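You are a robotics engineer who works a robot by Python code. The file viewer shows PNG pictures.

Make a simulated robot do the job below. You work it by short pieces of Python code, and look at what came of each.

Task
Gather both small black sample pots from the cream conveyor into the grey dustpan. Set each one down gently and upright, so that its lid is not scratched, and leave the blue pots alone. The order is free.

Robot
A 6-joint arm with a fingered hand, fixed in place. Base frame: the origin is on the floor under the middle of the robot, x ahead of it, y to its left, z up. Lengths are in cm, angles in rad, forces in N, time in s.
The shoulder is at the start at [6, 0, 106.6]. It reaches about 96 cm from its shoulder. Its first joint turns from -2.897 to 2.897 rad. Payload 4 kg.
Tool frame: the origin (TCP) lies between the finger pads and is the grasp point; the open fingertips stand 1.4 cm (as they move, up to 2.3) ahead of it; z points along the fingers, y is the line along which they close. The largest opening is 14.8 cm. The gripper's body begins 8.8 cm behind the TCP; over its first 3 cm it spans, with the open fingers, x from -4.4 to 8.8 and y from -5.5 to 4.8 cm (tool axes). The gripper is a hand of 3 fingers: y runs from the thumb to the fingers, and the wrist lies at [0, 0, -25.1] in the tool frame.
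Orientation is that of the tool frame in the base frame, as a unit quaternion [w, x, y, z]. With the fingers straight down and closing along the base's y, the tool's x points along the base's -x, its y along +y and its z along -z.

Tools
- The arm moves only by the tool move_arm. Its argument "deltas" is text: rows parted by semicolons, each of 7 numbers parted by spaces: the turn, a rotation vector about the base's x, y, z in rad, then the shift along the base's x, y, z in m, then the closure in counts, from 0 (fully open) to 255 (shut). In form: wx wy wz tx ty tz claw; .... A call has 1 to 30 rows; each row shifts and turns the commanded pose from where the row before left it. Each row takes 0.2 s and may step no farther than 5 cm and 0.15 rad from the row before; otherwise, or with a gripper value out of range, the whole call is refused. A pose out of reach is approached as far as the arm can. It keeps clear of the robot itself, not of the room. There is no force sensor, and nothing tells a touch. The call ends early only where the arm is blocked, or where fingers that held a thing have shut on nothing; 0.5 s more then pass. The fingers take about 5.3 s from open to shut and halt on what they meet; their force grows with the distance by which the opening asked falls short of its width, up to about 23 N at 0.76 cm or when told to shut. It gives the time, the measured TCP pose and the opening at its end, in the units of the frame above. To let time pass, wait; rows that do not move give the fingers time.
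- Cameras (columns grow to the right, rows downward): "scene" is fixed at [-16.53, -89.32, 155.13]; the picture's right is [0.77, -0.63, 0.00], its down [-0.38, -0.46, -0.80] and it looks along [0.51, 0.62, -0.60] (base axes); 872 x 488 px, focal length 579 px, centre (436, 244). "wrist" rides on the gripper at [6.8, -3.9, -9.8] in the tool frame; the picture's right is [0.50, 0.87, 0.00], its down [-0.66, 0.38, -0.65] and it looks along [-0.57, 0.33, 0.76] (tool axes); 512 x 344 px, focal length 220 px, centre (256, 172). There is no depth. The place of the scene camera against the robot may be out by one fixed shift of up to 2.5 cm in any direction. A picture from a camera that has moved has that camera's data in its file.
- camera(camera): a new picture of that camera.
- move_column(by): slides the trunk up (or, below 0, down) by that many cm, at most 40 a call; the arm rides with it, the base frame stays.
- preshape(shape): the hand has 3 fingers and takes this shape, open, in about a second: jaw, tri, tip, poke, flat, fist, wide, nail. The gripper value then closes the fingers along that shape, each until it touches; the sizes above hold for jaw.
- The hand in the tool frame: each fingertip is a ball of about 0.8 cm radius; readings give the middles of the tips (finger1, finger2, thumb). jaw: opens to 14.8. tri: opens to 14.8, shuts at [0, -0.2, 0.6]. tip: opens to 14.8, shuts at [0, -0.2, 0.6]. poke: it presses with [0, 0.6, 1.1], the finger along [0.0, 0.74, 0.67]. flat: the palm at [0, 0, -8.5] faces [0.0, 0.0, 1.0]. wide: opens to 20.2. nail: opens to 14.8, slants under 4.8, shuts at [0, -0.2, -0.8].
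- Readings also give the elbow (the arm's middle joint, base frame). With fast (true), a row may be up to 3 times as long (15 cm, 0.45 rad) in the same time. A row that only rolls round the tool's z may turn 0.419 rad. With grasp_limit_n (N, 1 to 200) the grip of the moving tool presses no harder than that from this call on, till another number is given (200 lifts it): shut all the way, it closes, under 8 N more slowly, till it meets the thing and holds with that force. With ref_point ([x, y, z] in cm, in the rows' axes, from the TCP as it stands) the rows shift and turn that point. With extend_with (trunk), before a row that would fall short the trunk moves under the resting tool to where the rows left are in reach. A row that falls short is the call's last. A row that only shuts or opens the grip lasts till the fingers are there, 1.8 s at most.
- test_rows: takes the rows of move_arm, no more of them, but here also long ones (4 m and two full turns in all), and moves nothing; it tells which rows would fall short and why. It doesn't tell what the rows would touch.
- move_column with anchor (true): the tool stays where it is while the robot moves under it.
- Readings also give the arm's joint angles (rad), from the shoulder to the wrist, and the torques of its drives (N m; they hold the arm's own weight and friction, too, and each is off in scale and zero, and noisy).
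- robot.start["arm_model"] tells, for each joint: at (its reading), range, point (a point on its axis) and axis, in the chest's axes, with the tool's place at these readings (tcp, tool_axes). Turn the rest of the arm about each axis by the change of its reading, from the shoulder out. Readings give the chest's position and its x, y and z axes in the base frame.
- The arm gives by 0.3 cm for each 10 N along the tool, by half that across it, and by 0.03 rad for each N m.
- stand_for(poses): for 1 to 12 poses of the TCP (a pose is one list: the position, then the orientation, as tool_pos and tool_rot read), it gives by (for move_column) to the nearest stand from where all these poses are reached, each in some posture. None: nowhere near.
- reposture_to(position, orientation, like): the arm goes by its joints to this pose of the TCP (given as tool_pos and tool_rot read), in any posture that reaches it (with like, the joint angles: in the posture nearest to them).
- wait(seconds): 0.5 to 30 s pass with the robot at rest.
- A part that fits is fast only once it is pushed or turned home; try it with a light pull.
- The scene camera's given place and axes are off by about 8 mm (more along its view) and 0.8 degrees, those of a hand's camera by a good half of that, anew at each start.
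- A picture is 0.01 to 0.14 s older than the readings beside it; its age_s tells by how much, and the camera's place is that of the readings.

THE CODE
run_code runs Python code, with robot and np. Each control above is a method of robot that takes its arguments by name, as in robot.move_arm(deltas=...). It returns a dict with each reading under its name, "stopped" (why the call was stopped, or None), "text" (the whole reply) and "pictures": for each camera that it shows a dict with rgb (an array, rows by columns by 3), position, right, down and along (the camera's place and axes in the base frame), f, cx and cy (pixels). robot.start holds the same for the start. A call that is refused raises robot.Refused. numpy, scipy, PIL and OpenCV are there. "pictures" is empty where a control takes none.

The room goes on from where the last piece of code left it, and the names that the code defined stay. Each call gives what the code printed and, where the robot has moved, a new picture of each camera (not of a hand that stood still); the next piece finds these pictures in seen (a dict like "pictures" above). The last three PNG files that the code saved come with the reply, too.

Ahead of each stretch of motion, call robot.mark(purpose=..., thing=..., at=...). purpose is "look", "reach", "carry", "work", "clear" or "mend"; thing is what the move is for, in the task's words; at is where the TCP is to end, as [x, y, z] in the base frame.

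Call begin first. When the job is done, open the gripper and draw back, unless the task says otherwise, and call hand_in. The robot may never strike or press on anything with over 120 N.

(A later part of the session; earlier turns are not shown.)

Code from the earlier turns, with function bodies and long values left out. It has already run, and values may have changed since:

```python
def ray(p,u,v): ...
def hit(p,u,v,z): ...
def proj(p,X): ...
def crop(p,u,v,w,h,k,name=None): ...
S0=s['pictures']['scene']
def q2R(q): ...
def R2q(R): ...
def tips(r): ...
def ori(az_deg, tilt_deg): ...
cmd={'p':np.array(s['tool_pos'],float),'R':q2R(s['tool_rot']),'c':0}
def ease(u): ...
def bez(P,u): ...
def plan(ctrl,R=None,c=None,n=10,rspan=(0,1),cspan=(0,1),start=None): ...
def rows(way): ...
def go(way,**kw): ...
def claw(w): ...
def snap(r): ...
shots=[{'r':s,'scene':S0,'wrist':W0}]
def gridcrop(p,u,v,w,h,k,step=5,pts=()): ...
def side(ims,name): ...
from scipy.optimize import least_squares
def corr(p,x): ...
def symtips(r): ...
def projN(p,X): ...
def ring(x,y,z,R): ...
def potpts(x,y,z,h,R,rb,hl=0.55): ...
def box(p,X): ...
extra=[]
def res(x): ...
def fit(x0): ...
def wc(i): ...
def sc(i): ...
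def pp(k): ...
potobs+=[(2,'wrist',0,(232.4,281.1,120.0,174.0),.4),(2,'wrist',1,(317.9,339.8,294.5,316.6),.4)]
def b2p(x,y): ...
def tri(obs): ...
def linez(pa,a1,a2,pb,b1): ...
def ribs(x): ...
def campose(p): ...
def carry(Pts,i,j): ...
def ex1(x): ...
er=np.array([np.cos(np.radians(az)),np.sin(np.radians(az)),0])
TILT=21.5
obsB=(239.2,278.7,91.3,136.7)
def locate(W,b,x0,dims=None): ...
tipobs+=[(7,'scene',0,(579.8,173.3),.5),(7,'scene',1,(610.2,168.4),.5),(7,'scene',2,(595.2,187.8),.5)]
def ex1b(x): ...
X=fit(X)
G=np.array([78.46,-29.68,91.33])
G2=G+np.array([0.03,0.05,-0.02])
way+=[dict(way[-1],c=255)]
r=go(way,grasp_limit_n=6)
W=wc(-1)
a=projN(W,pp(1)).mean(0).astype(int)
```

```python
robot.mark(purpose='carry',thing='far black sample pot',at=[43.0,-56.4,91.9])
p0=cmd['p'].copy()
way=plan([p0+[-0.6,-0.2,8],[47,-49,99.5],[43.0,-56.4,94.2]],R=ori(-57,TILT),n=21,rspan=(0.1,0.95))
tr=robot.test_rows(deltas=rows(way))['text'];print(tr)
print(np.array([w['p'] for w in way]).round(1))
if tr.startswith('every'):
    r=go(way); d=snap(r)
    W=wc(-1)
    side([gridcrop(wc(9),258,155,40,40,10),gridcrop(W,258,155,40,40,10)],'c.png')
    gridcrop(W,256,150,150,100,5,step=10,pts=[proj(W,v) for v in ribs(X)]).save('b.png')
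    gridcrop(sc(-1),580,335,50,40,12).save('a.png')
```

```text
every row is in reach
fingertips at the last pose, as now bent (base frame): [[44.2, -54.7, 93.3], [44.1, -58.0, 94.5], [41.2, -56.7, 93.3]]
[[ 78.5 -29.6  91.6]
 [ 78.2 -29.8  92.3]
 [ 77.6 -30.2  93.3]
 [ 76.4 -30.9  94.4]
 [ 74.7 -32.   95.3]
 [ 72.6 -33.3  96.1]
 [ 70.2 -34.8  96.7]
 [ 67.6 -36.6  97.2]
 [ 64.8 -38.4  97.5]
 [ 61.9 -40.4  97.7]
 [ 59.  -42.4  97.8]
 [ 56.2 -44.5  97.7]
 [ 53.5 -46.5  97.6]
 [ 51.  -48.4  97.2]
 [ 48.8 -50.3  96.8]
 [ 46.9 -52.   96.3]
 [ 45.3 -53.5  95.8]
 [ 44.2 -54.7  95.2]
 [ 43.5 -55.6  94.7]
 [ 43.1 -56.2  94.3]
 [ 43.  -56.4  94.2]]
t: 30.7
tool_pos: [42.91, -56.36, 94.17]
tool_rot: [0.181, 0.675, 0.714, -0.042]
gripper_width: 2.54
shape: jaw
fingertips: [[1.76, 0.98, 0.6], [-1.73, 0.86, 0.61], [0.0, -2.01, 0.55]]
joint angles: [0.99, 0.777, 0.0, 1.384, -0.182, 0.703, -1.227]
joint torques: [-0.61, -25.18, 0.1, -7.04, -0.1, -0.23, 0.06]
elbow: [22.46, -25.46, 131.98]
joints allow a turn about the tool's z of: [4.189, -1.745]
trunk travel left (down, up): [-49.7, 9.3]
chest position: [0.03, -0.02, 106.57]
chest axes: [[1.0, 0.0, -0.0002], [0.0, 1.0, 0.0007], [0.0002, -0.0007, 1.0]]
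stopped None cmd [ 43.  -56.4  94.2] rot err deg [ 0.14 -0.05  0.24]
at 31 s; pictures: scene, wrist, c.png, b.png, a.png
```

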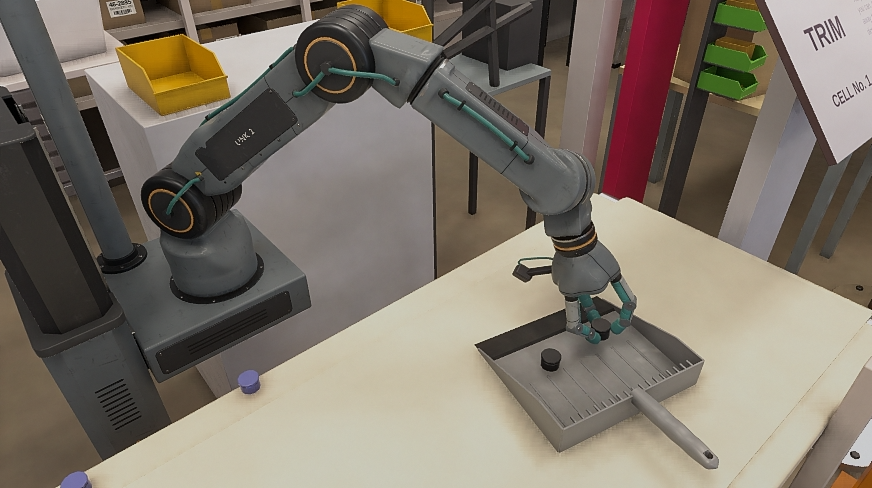

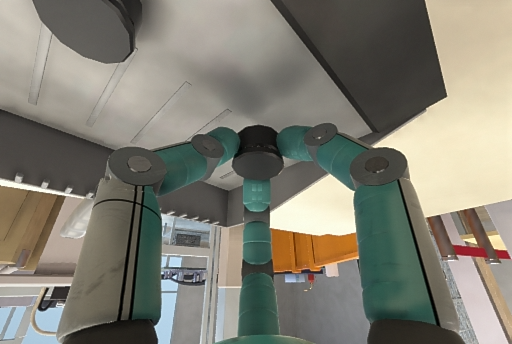

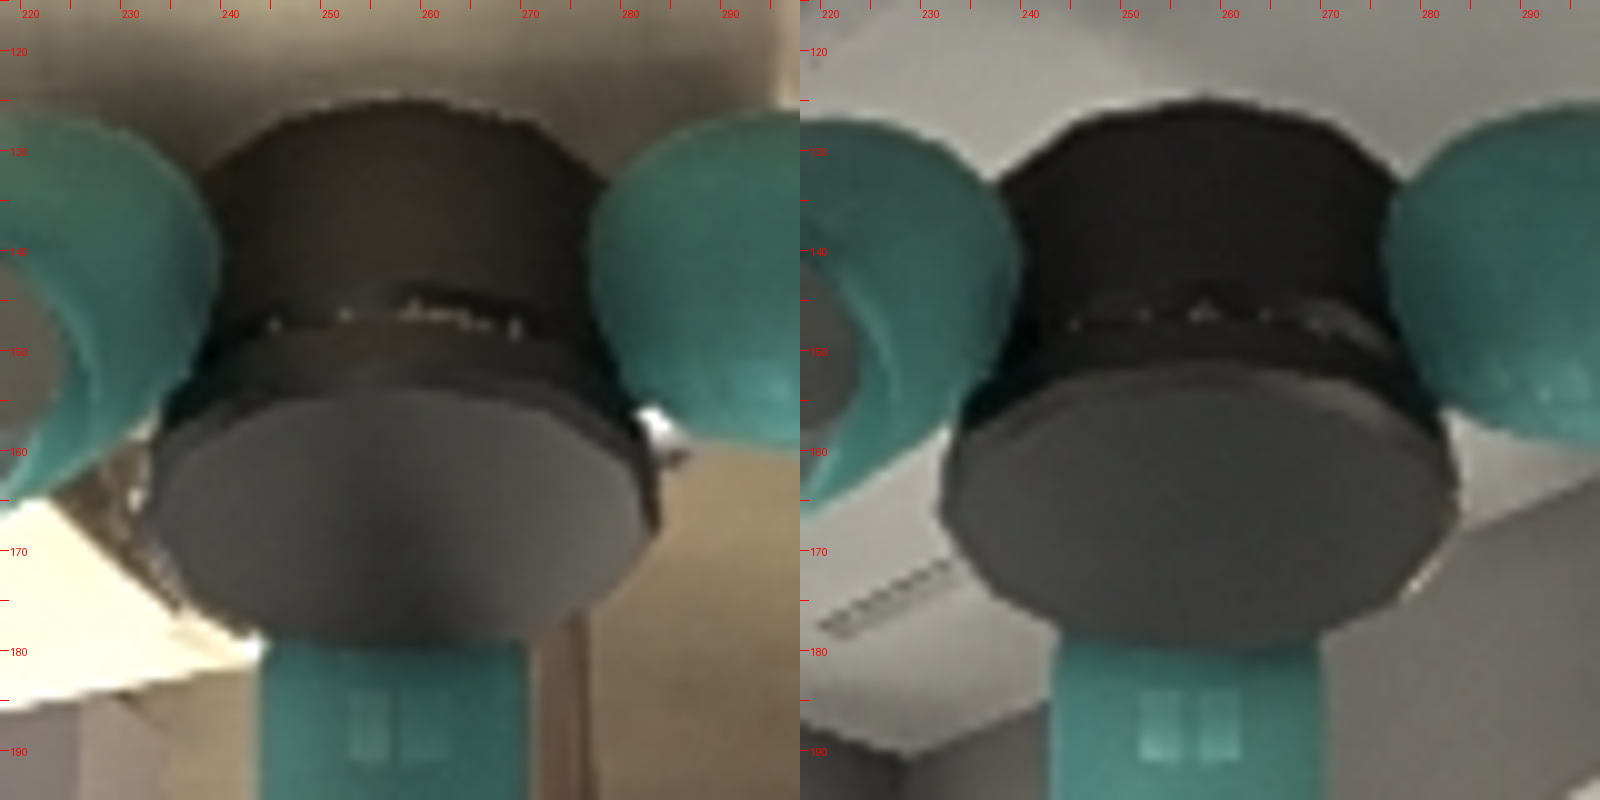

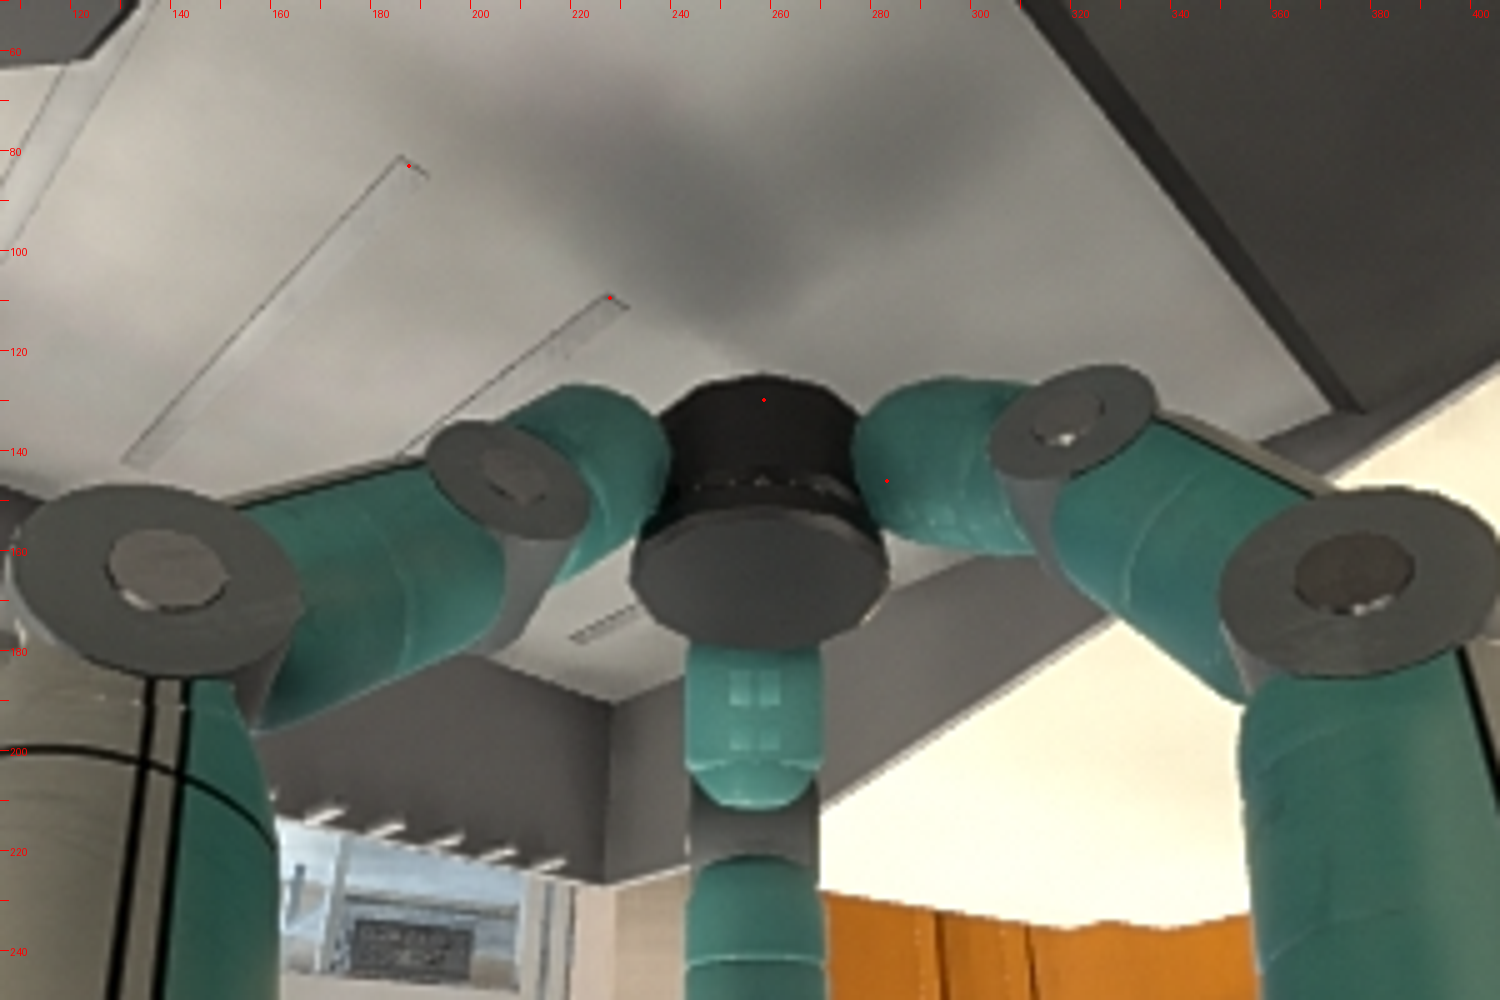

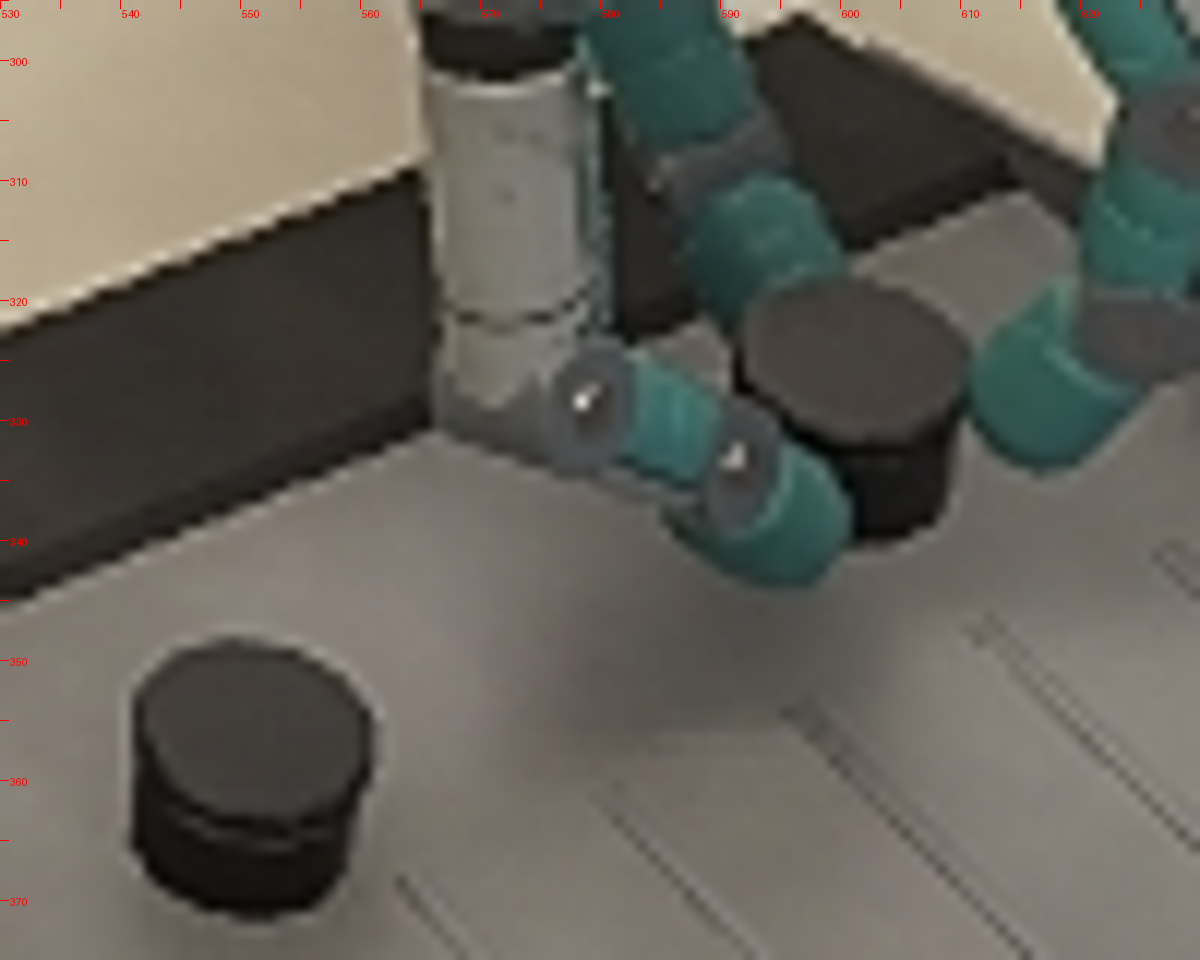

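```python
r=go(plan([[43.0,-56.4,91.87]],R=ori(-57,TILT+1),n=9)); d=snap(r)
W=wc(-1)
side([gridcrop(wc(10),258,155,40,40,10),gridcrop(W,258,155,40,40,10)],'c.png')
gridcrop(sc(-1),580,340,50,40,12).save('a.png')
print(locate(W,(232,284,124.6,180.1),[43,-56,90]))
```

```text
t: 32.6
tool_pos: [43.03, -56.53, 92.03]
tool_rot: [0.189, 0.674, 0.712, -0.047]
gripper_width: 2.56
shape: jaw
fingertips: [[1.76, 0.98, 0.6], [-1.73, 0.86, 0.61], [0.0, -2.01, 0.55]]
joint angles: [0.988, 0.798, 0.0, 1.424, -0.162, 0.609, -1.196]
joint torques: [-0.12, -24.35, -0.05, -6.73, -0.1, -0.32, 0.04]
elbow: [22.9, -25.62, 131.27]
joints allow a turn about the tool's z of: [4.189, -1.745]
trunk travel left (down, up): [-49.7, 9.3]
chest position: [0.03, -0.02, 106.58]
chest axes: [[1.0, 0.0, -0.0001], [0.0, 1.0, 0.0006], [0.0001, -0.0006, 1.0]]
stopped None cmd [ 43.   -56.4   91.87] rot err deg [-0.09  0.19  0.1 ]
(array([ 42.79, -56.13,  90.42]), array([-0.34,  0.34,  0.32, -0.37]))
at 33 s; pictures: scene, wrist, c.png, a.png
```

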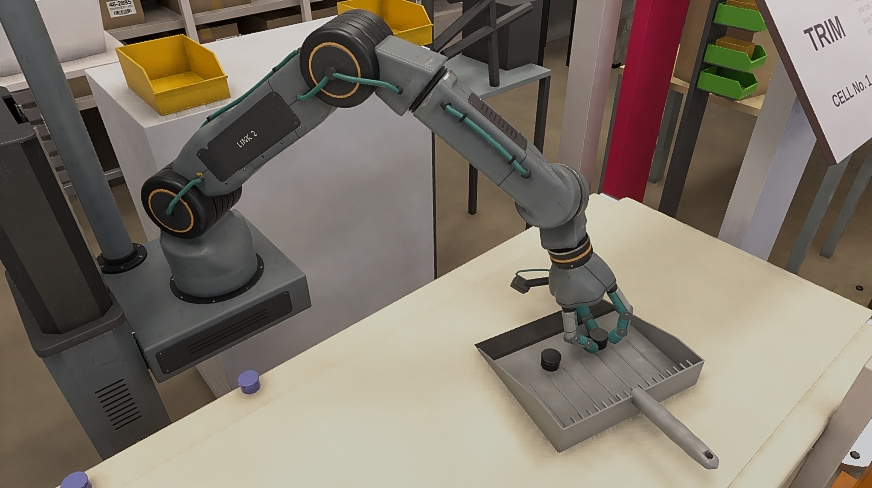

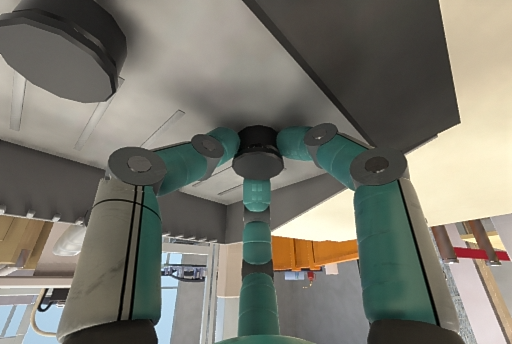

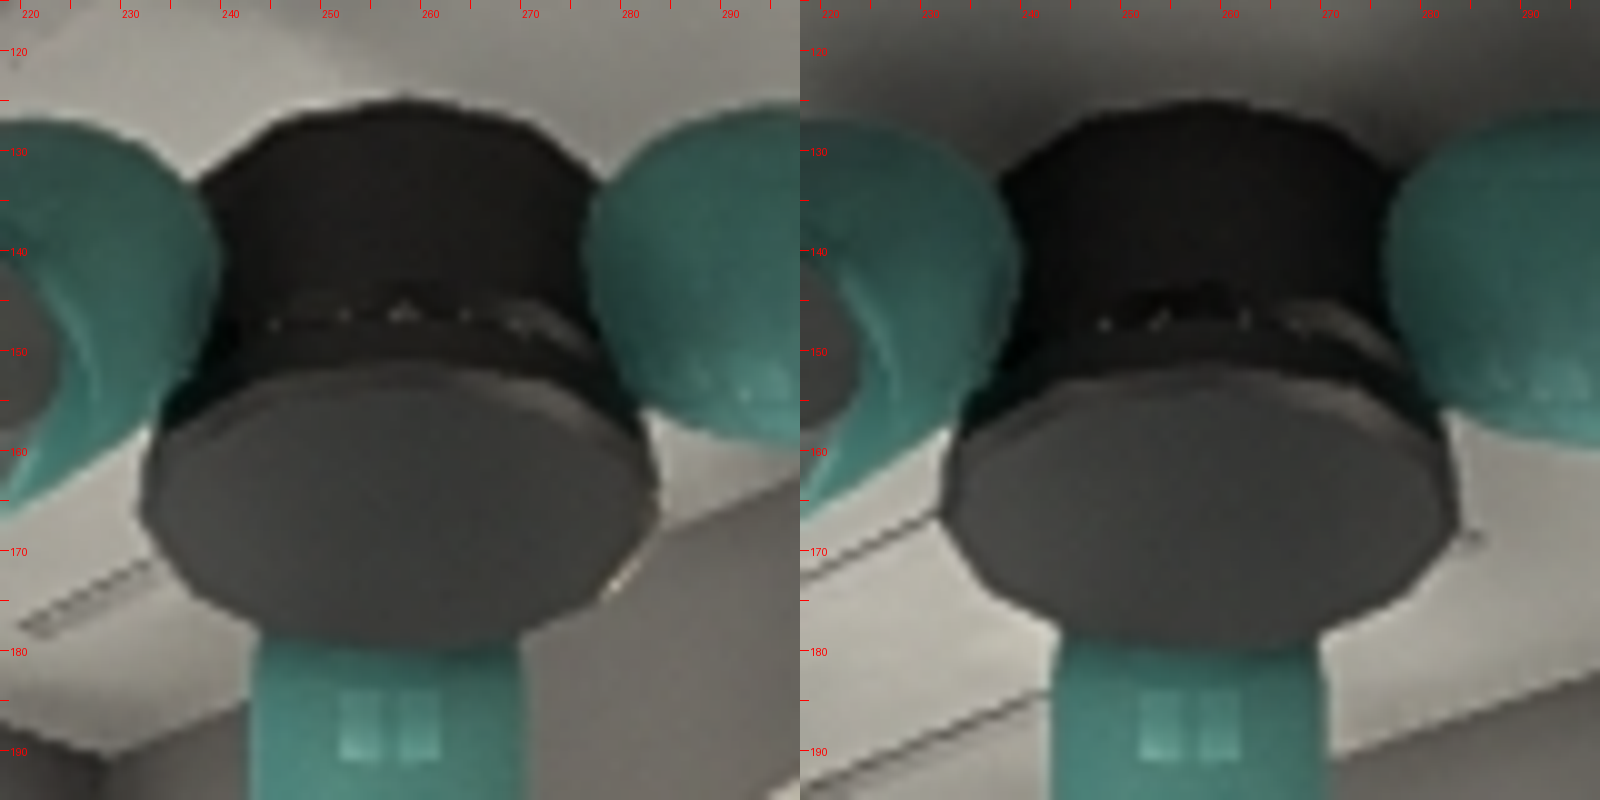

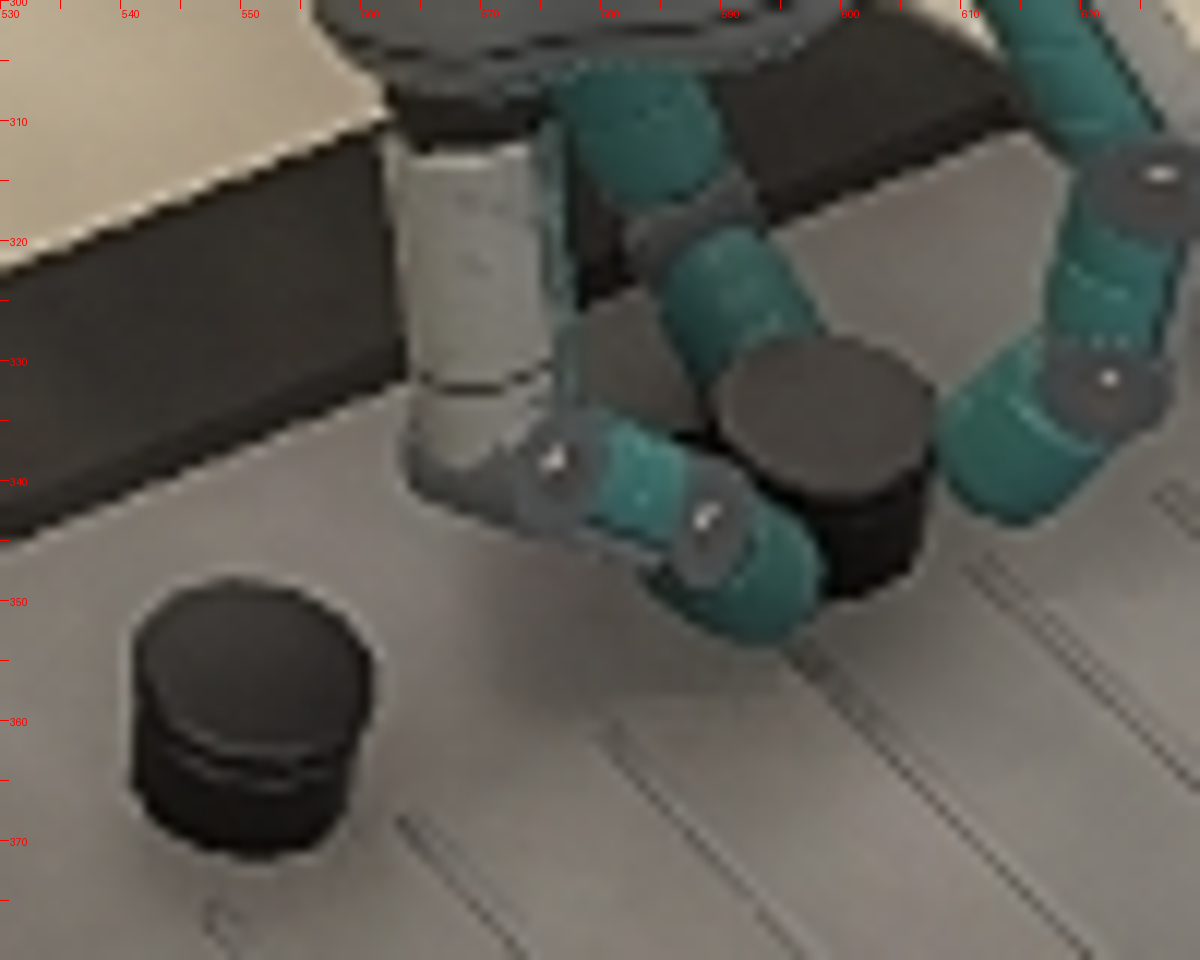

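```python
end=np.array([40.5,-52.5,105.0])
robot.mark(purpose='clear',thing='far black sample pot',at=[float(v) for v in end])
p0=cmd['p'].copy()
w=[dict(cmd,c=claw(3.3))]
for dz,wd in ((0.1,3.85),(0.22,4.4),(0.38,4.95)):
    w.append(dict(cmd,p=p0+[0,0,dz],c=claw(wd)))
w+=plan([p0+[0,0,8],end],c=claw(9),n=10,start=w[-1])
r=go(w); d=snap(r)
gridcrop(sc(-1),590,370,130,90,6,step=10).save('a.png')
gridcrop(wc(-1),256,100,200,100,4,step=10).save('b.png')
side([crop(S0,170,430,120,58,4),crop(d['scene'],170,430,120,58,4)],'c.png')
```

```text
t: 36.5
tool_pos: [40.46, -52.46, 105.07]
tool_rot: [0.189, 0.674, 0.712, -0.047]
gripper_width: 8.87
shape: jaw
fingertips: [[4.53, 2.66, 0.63], [-4.62, 2.56, 0.6], [0.02, -5.26, 0.64]]
joint angles: [0.988, 0.538, 0.0, 1.48, -0.229, 0.85, -1.262]
joint torques: [-0.54, -22.26, 0.0, -6.96, -0.13, -0.27, 0.03]
elbow: [18.72, -19.61, 138.58]
joints allow a turn about the tool's z of: [4.189, -1.745]
trunk travel left (down, up): [-49.7, 9.3]
chest position: [0.02, 0.0, 106.57]
chest axes: [[1.0, 0.0, -0.0001], [0.0, 1.0, 0.0005], [0.0001, -0.0005, 1.0]]
stopped None cmd [ 40.5 -52.5 105. ] rot err deg [-0.09  0.19  0.1 ]
at 36 s; pictures: scene, wrist, a.png, b.png, c.png
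```

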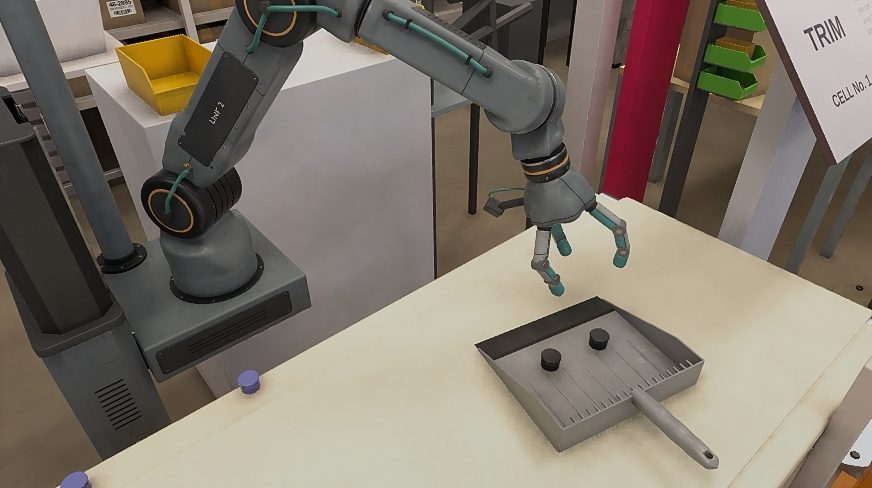

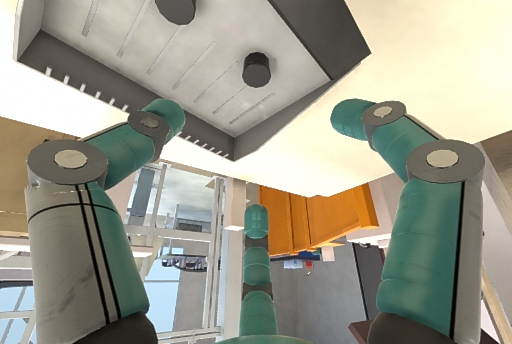

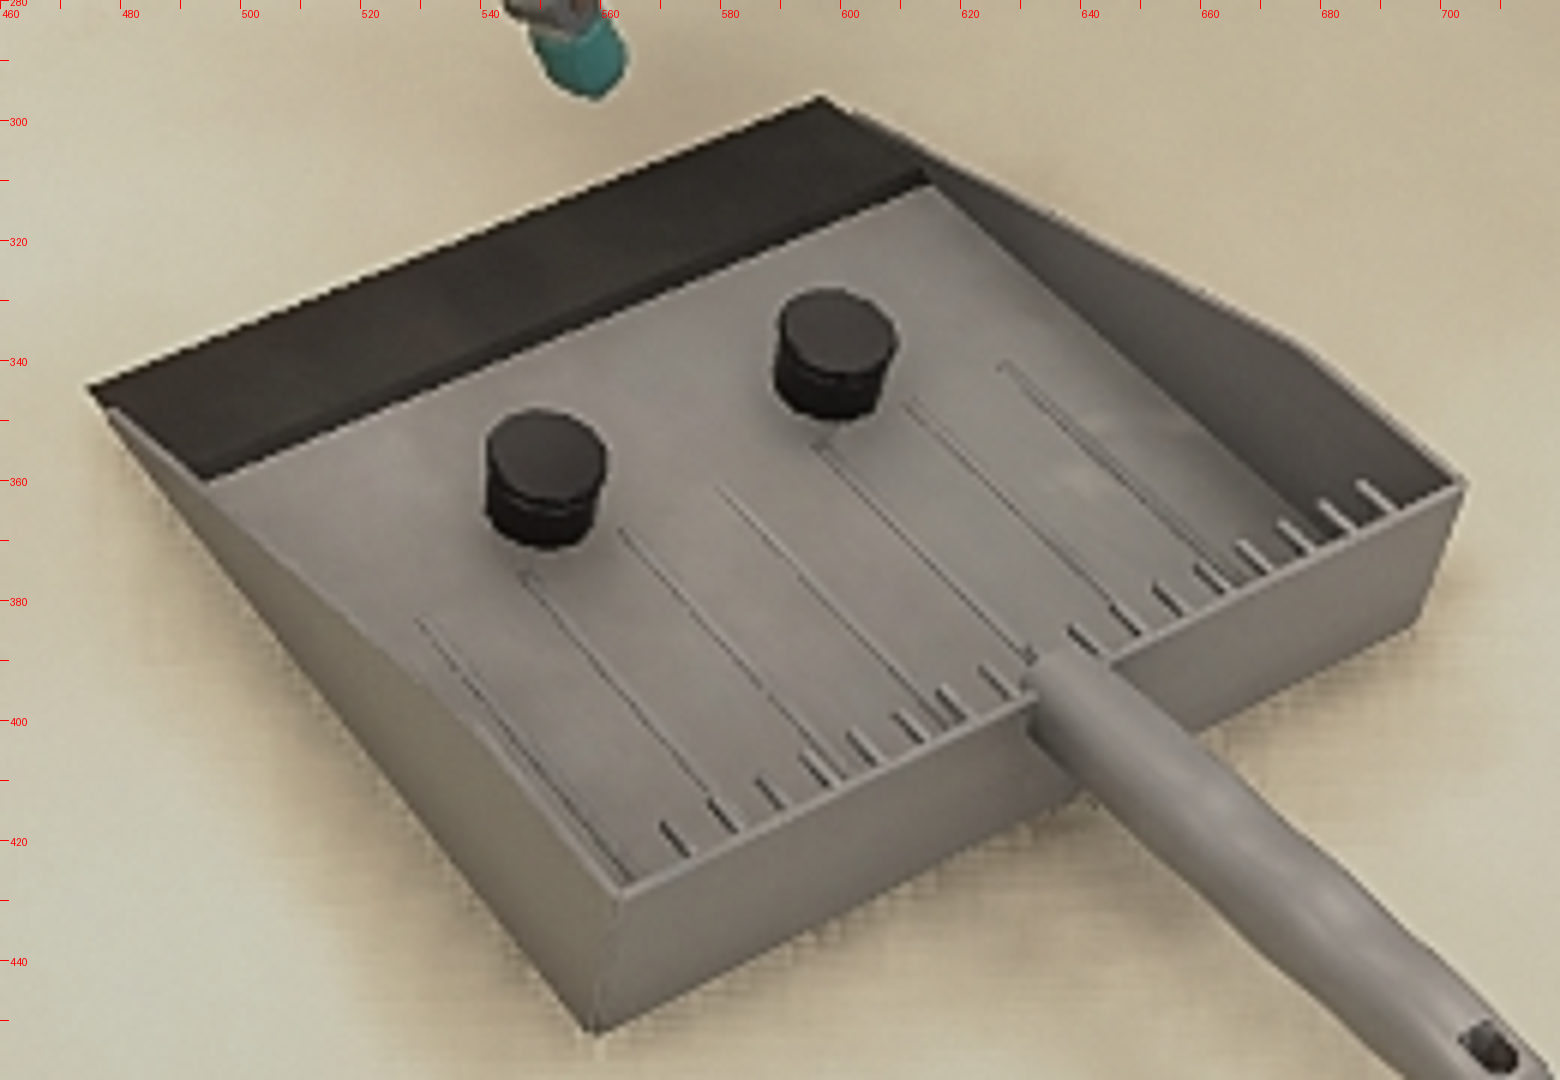

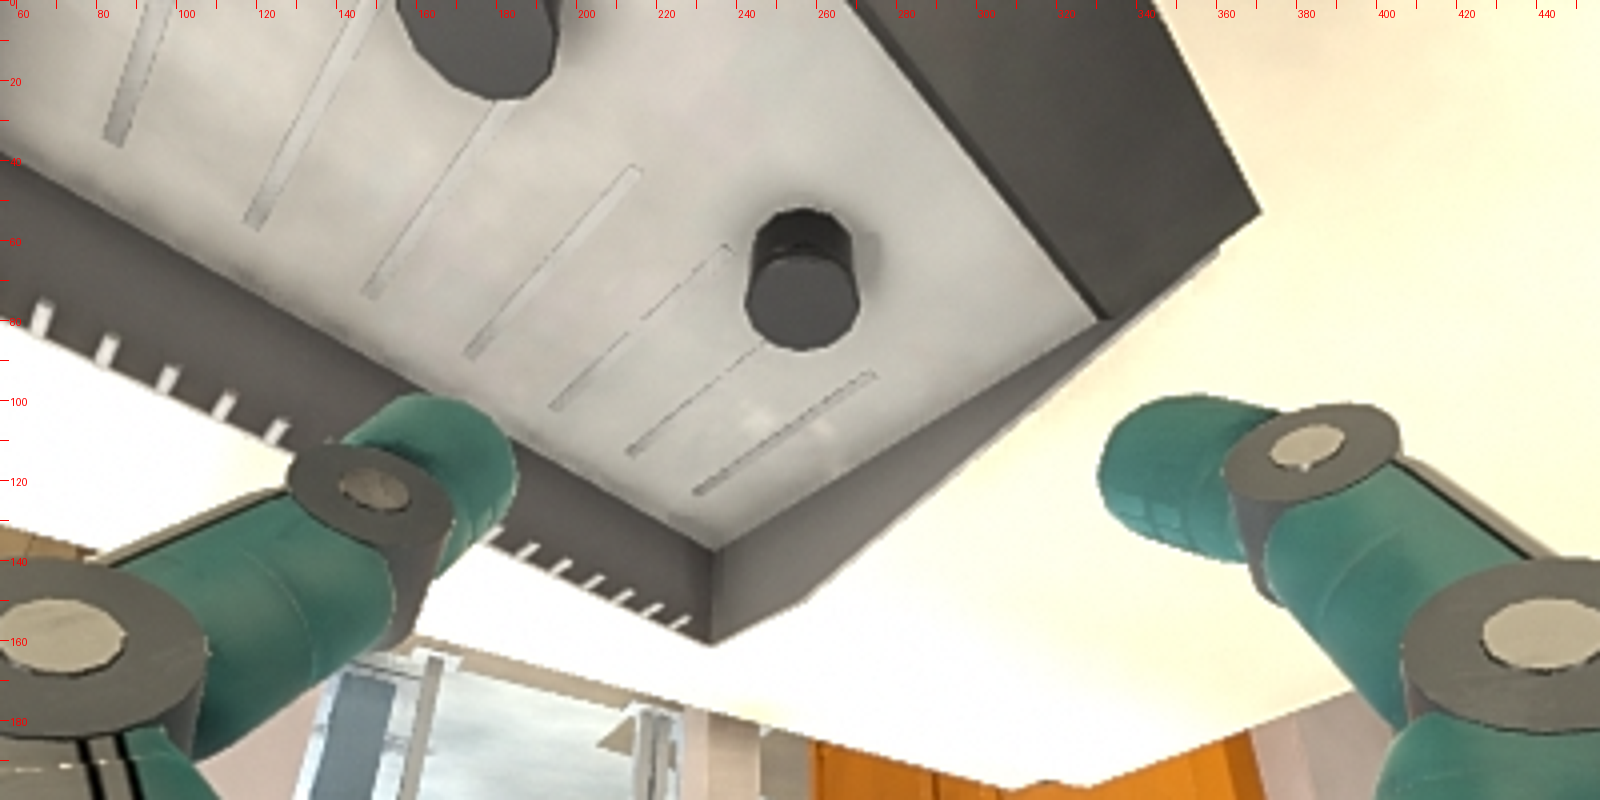

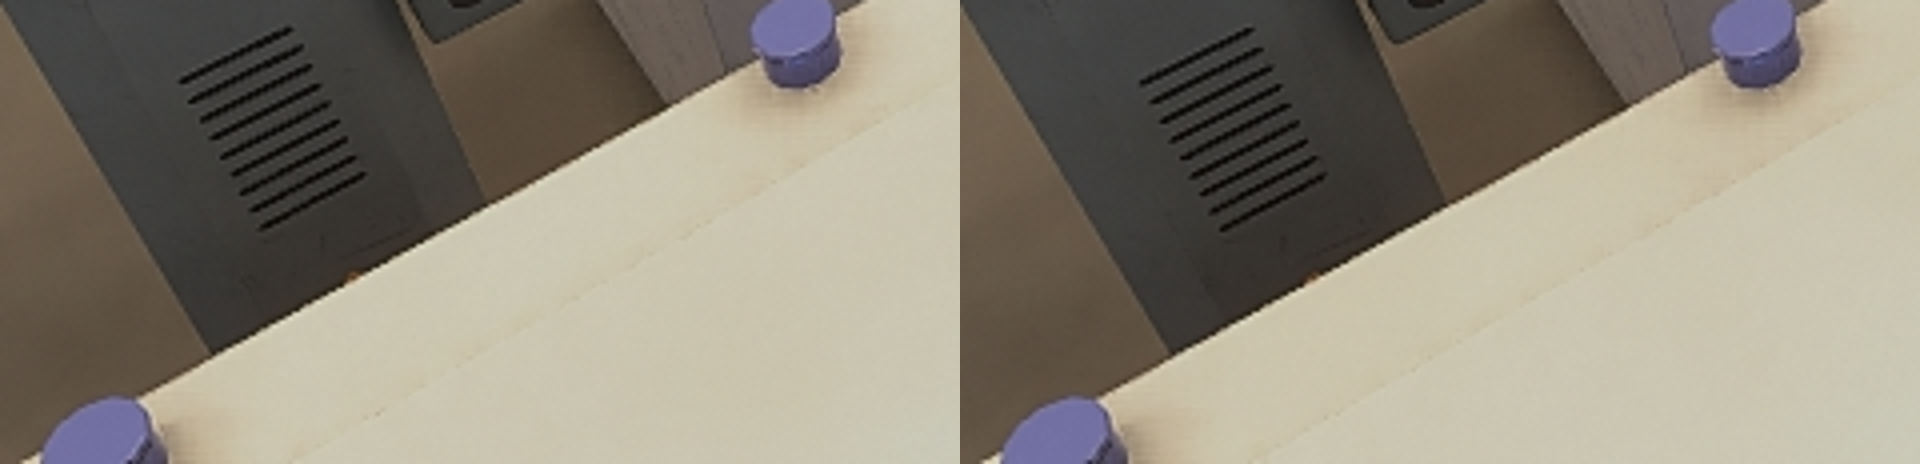

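Request:
hand_in()

```text
Handed in.
```

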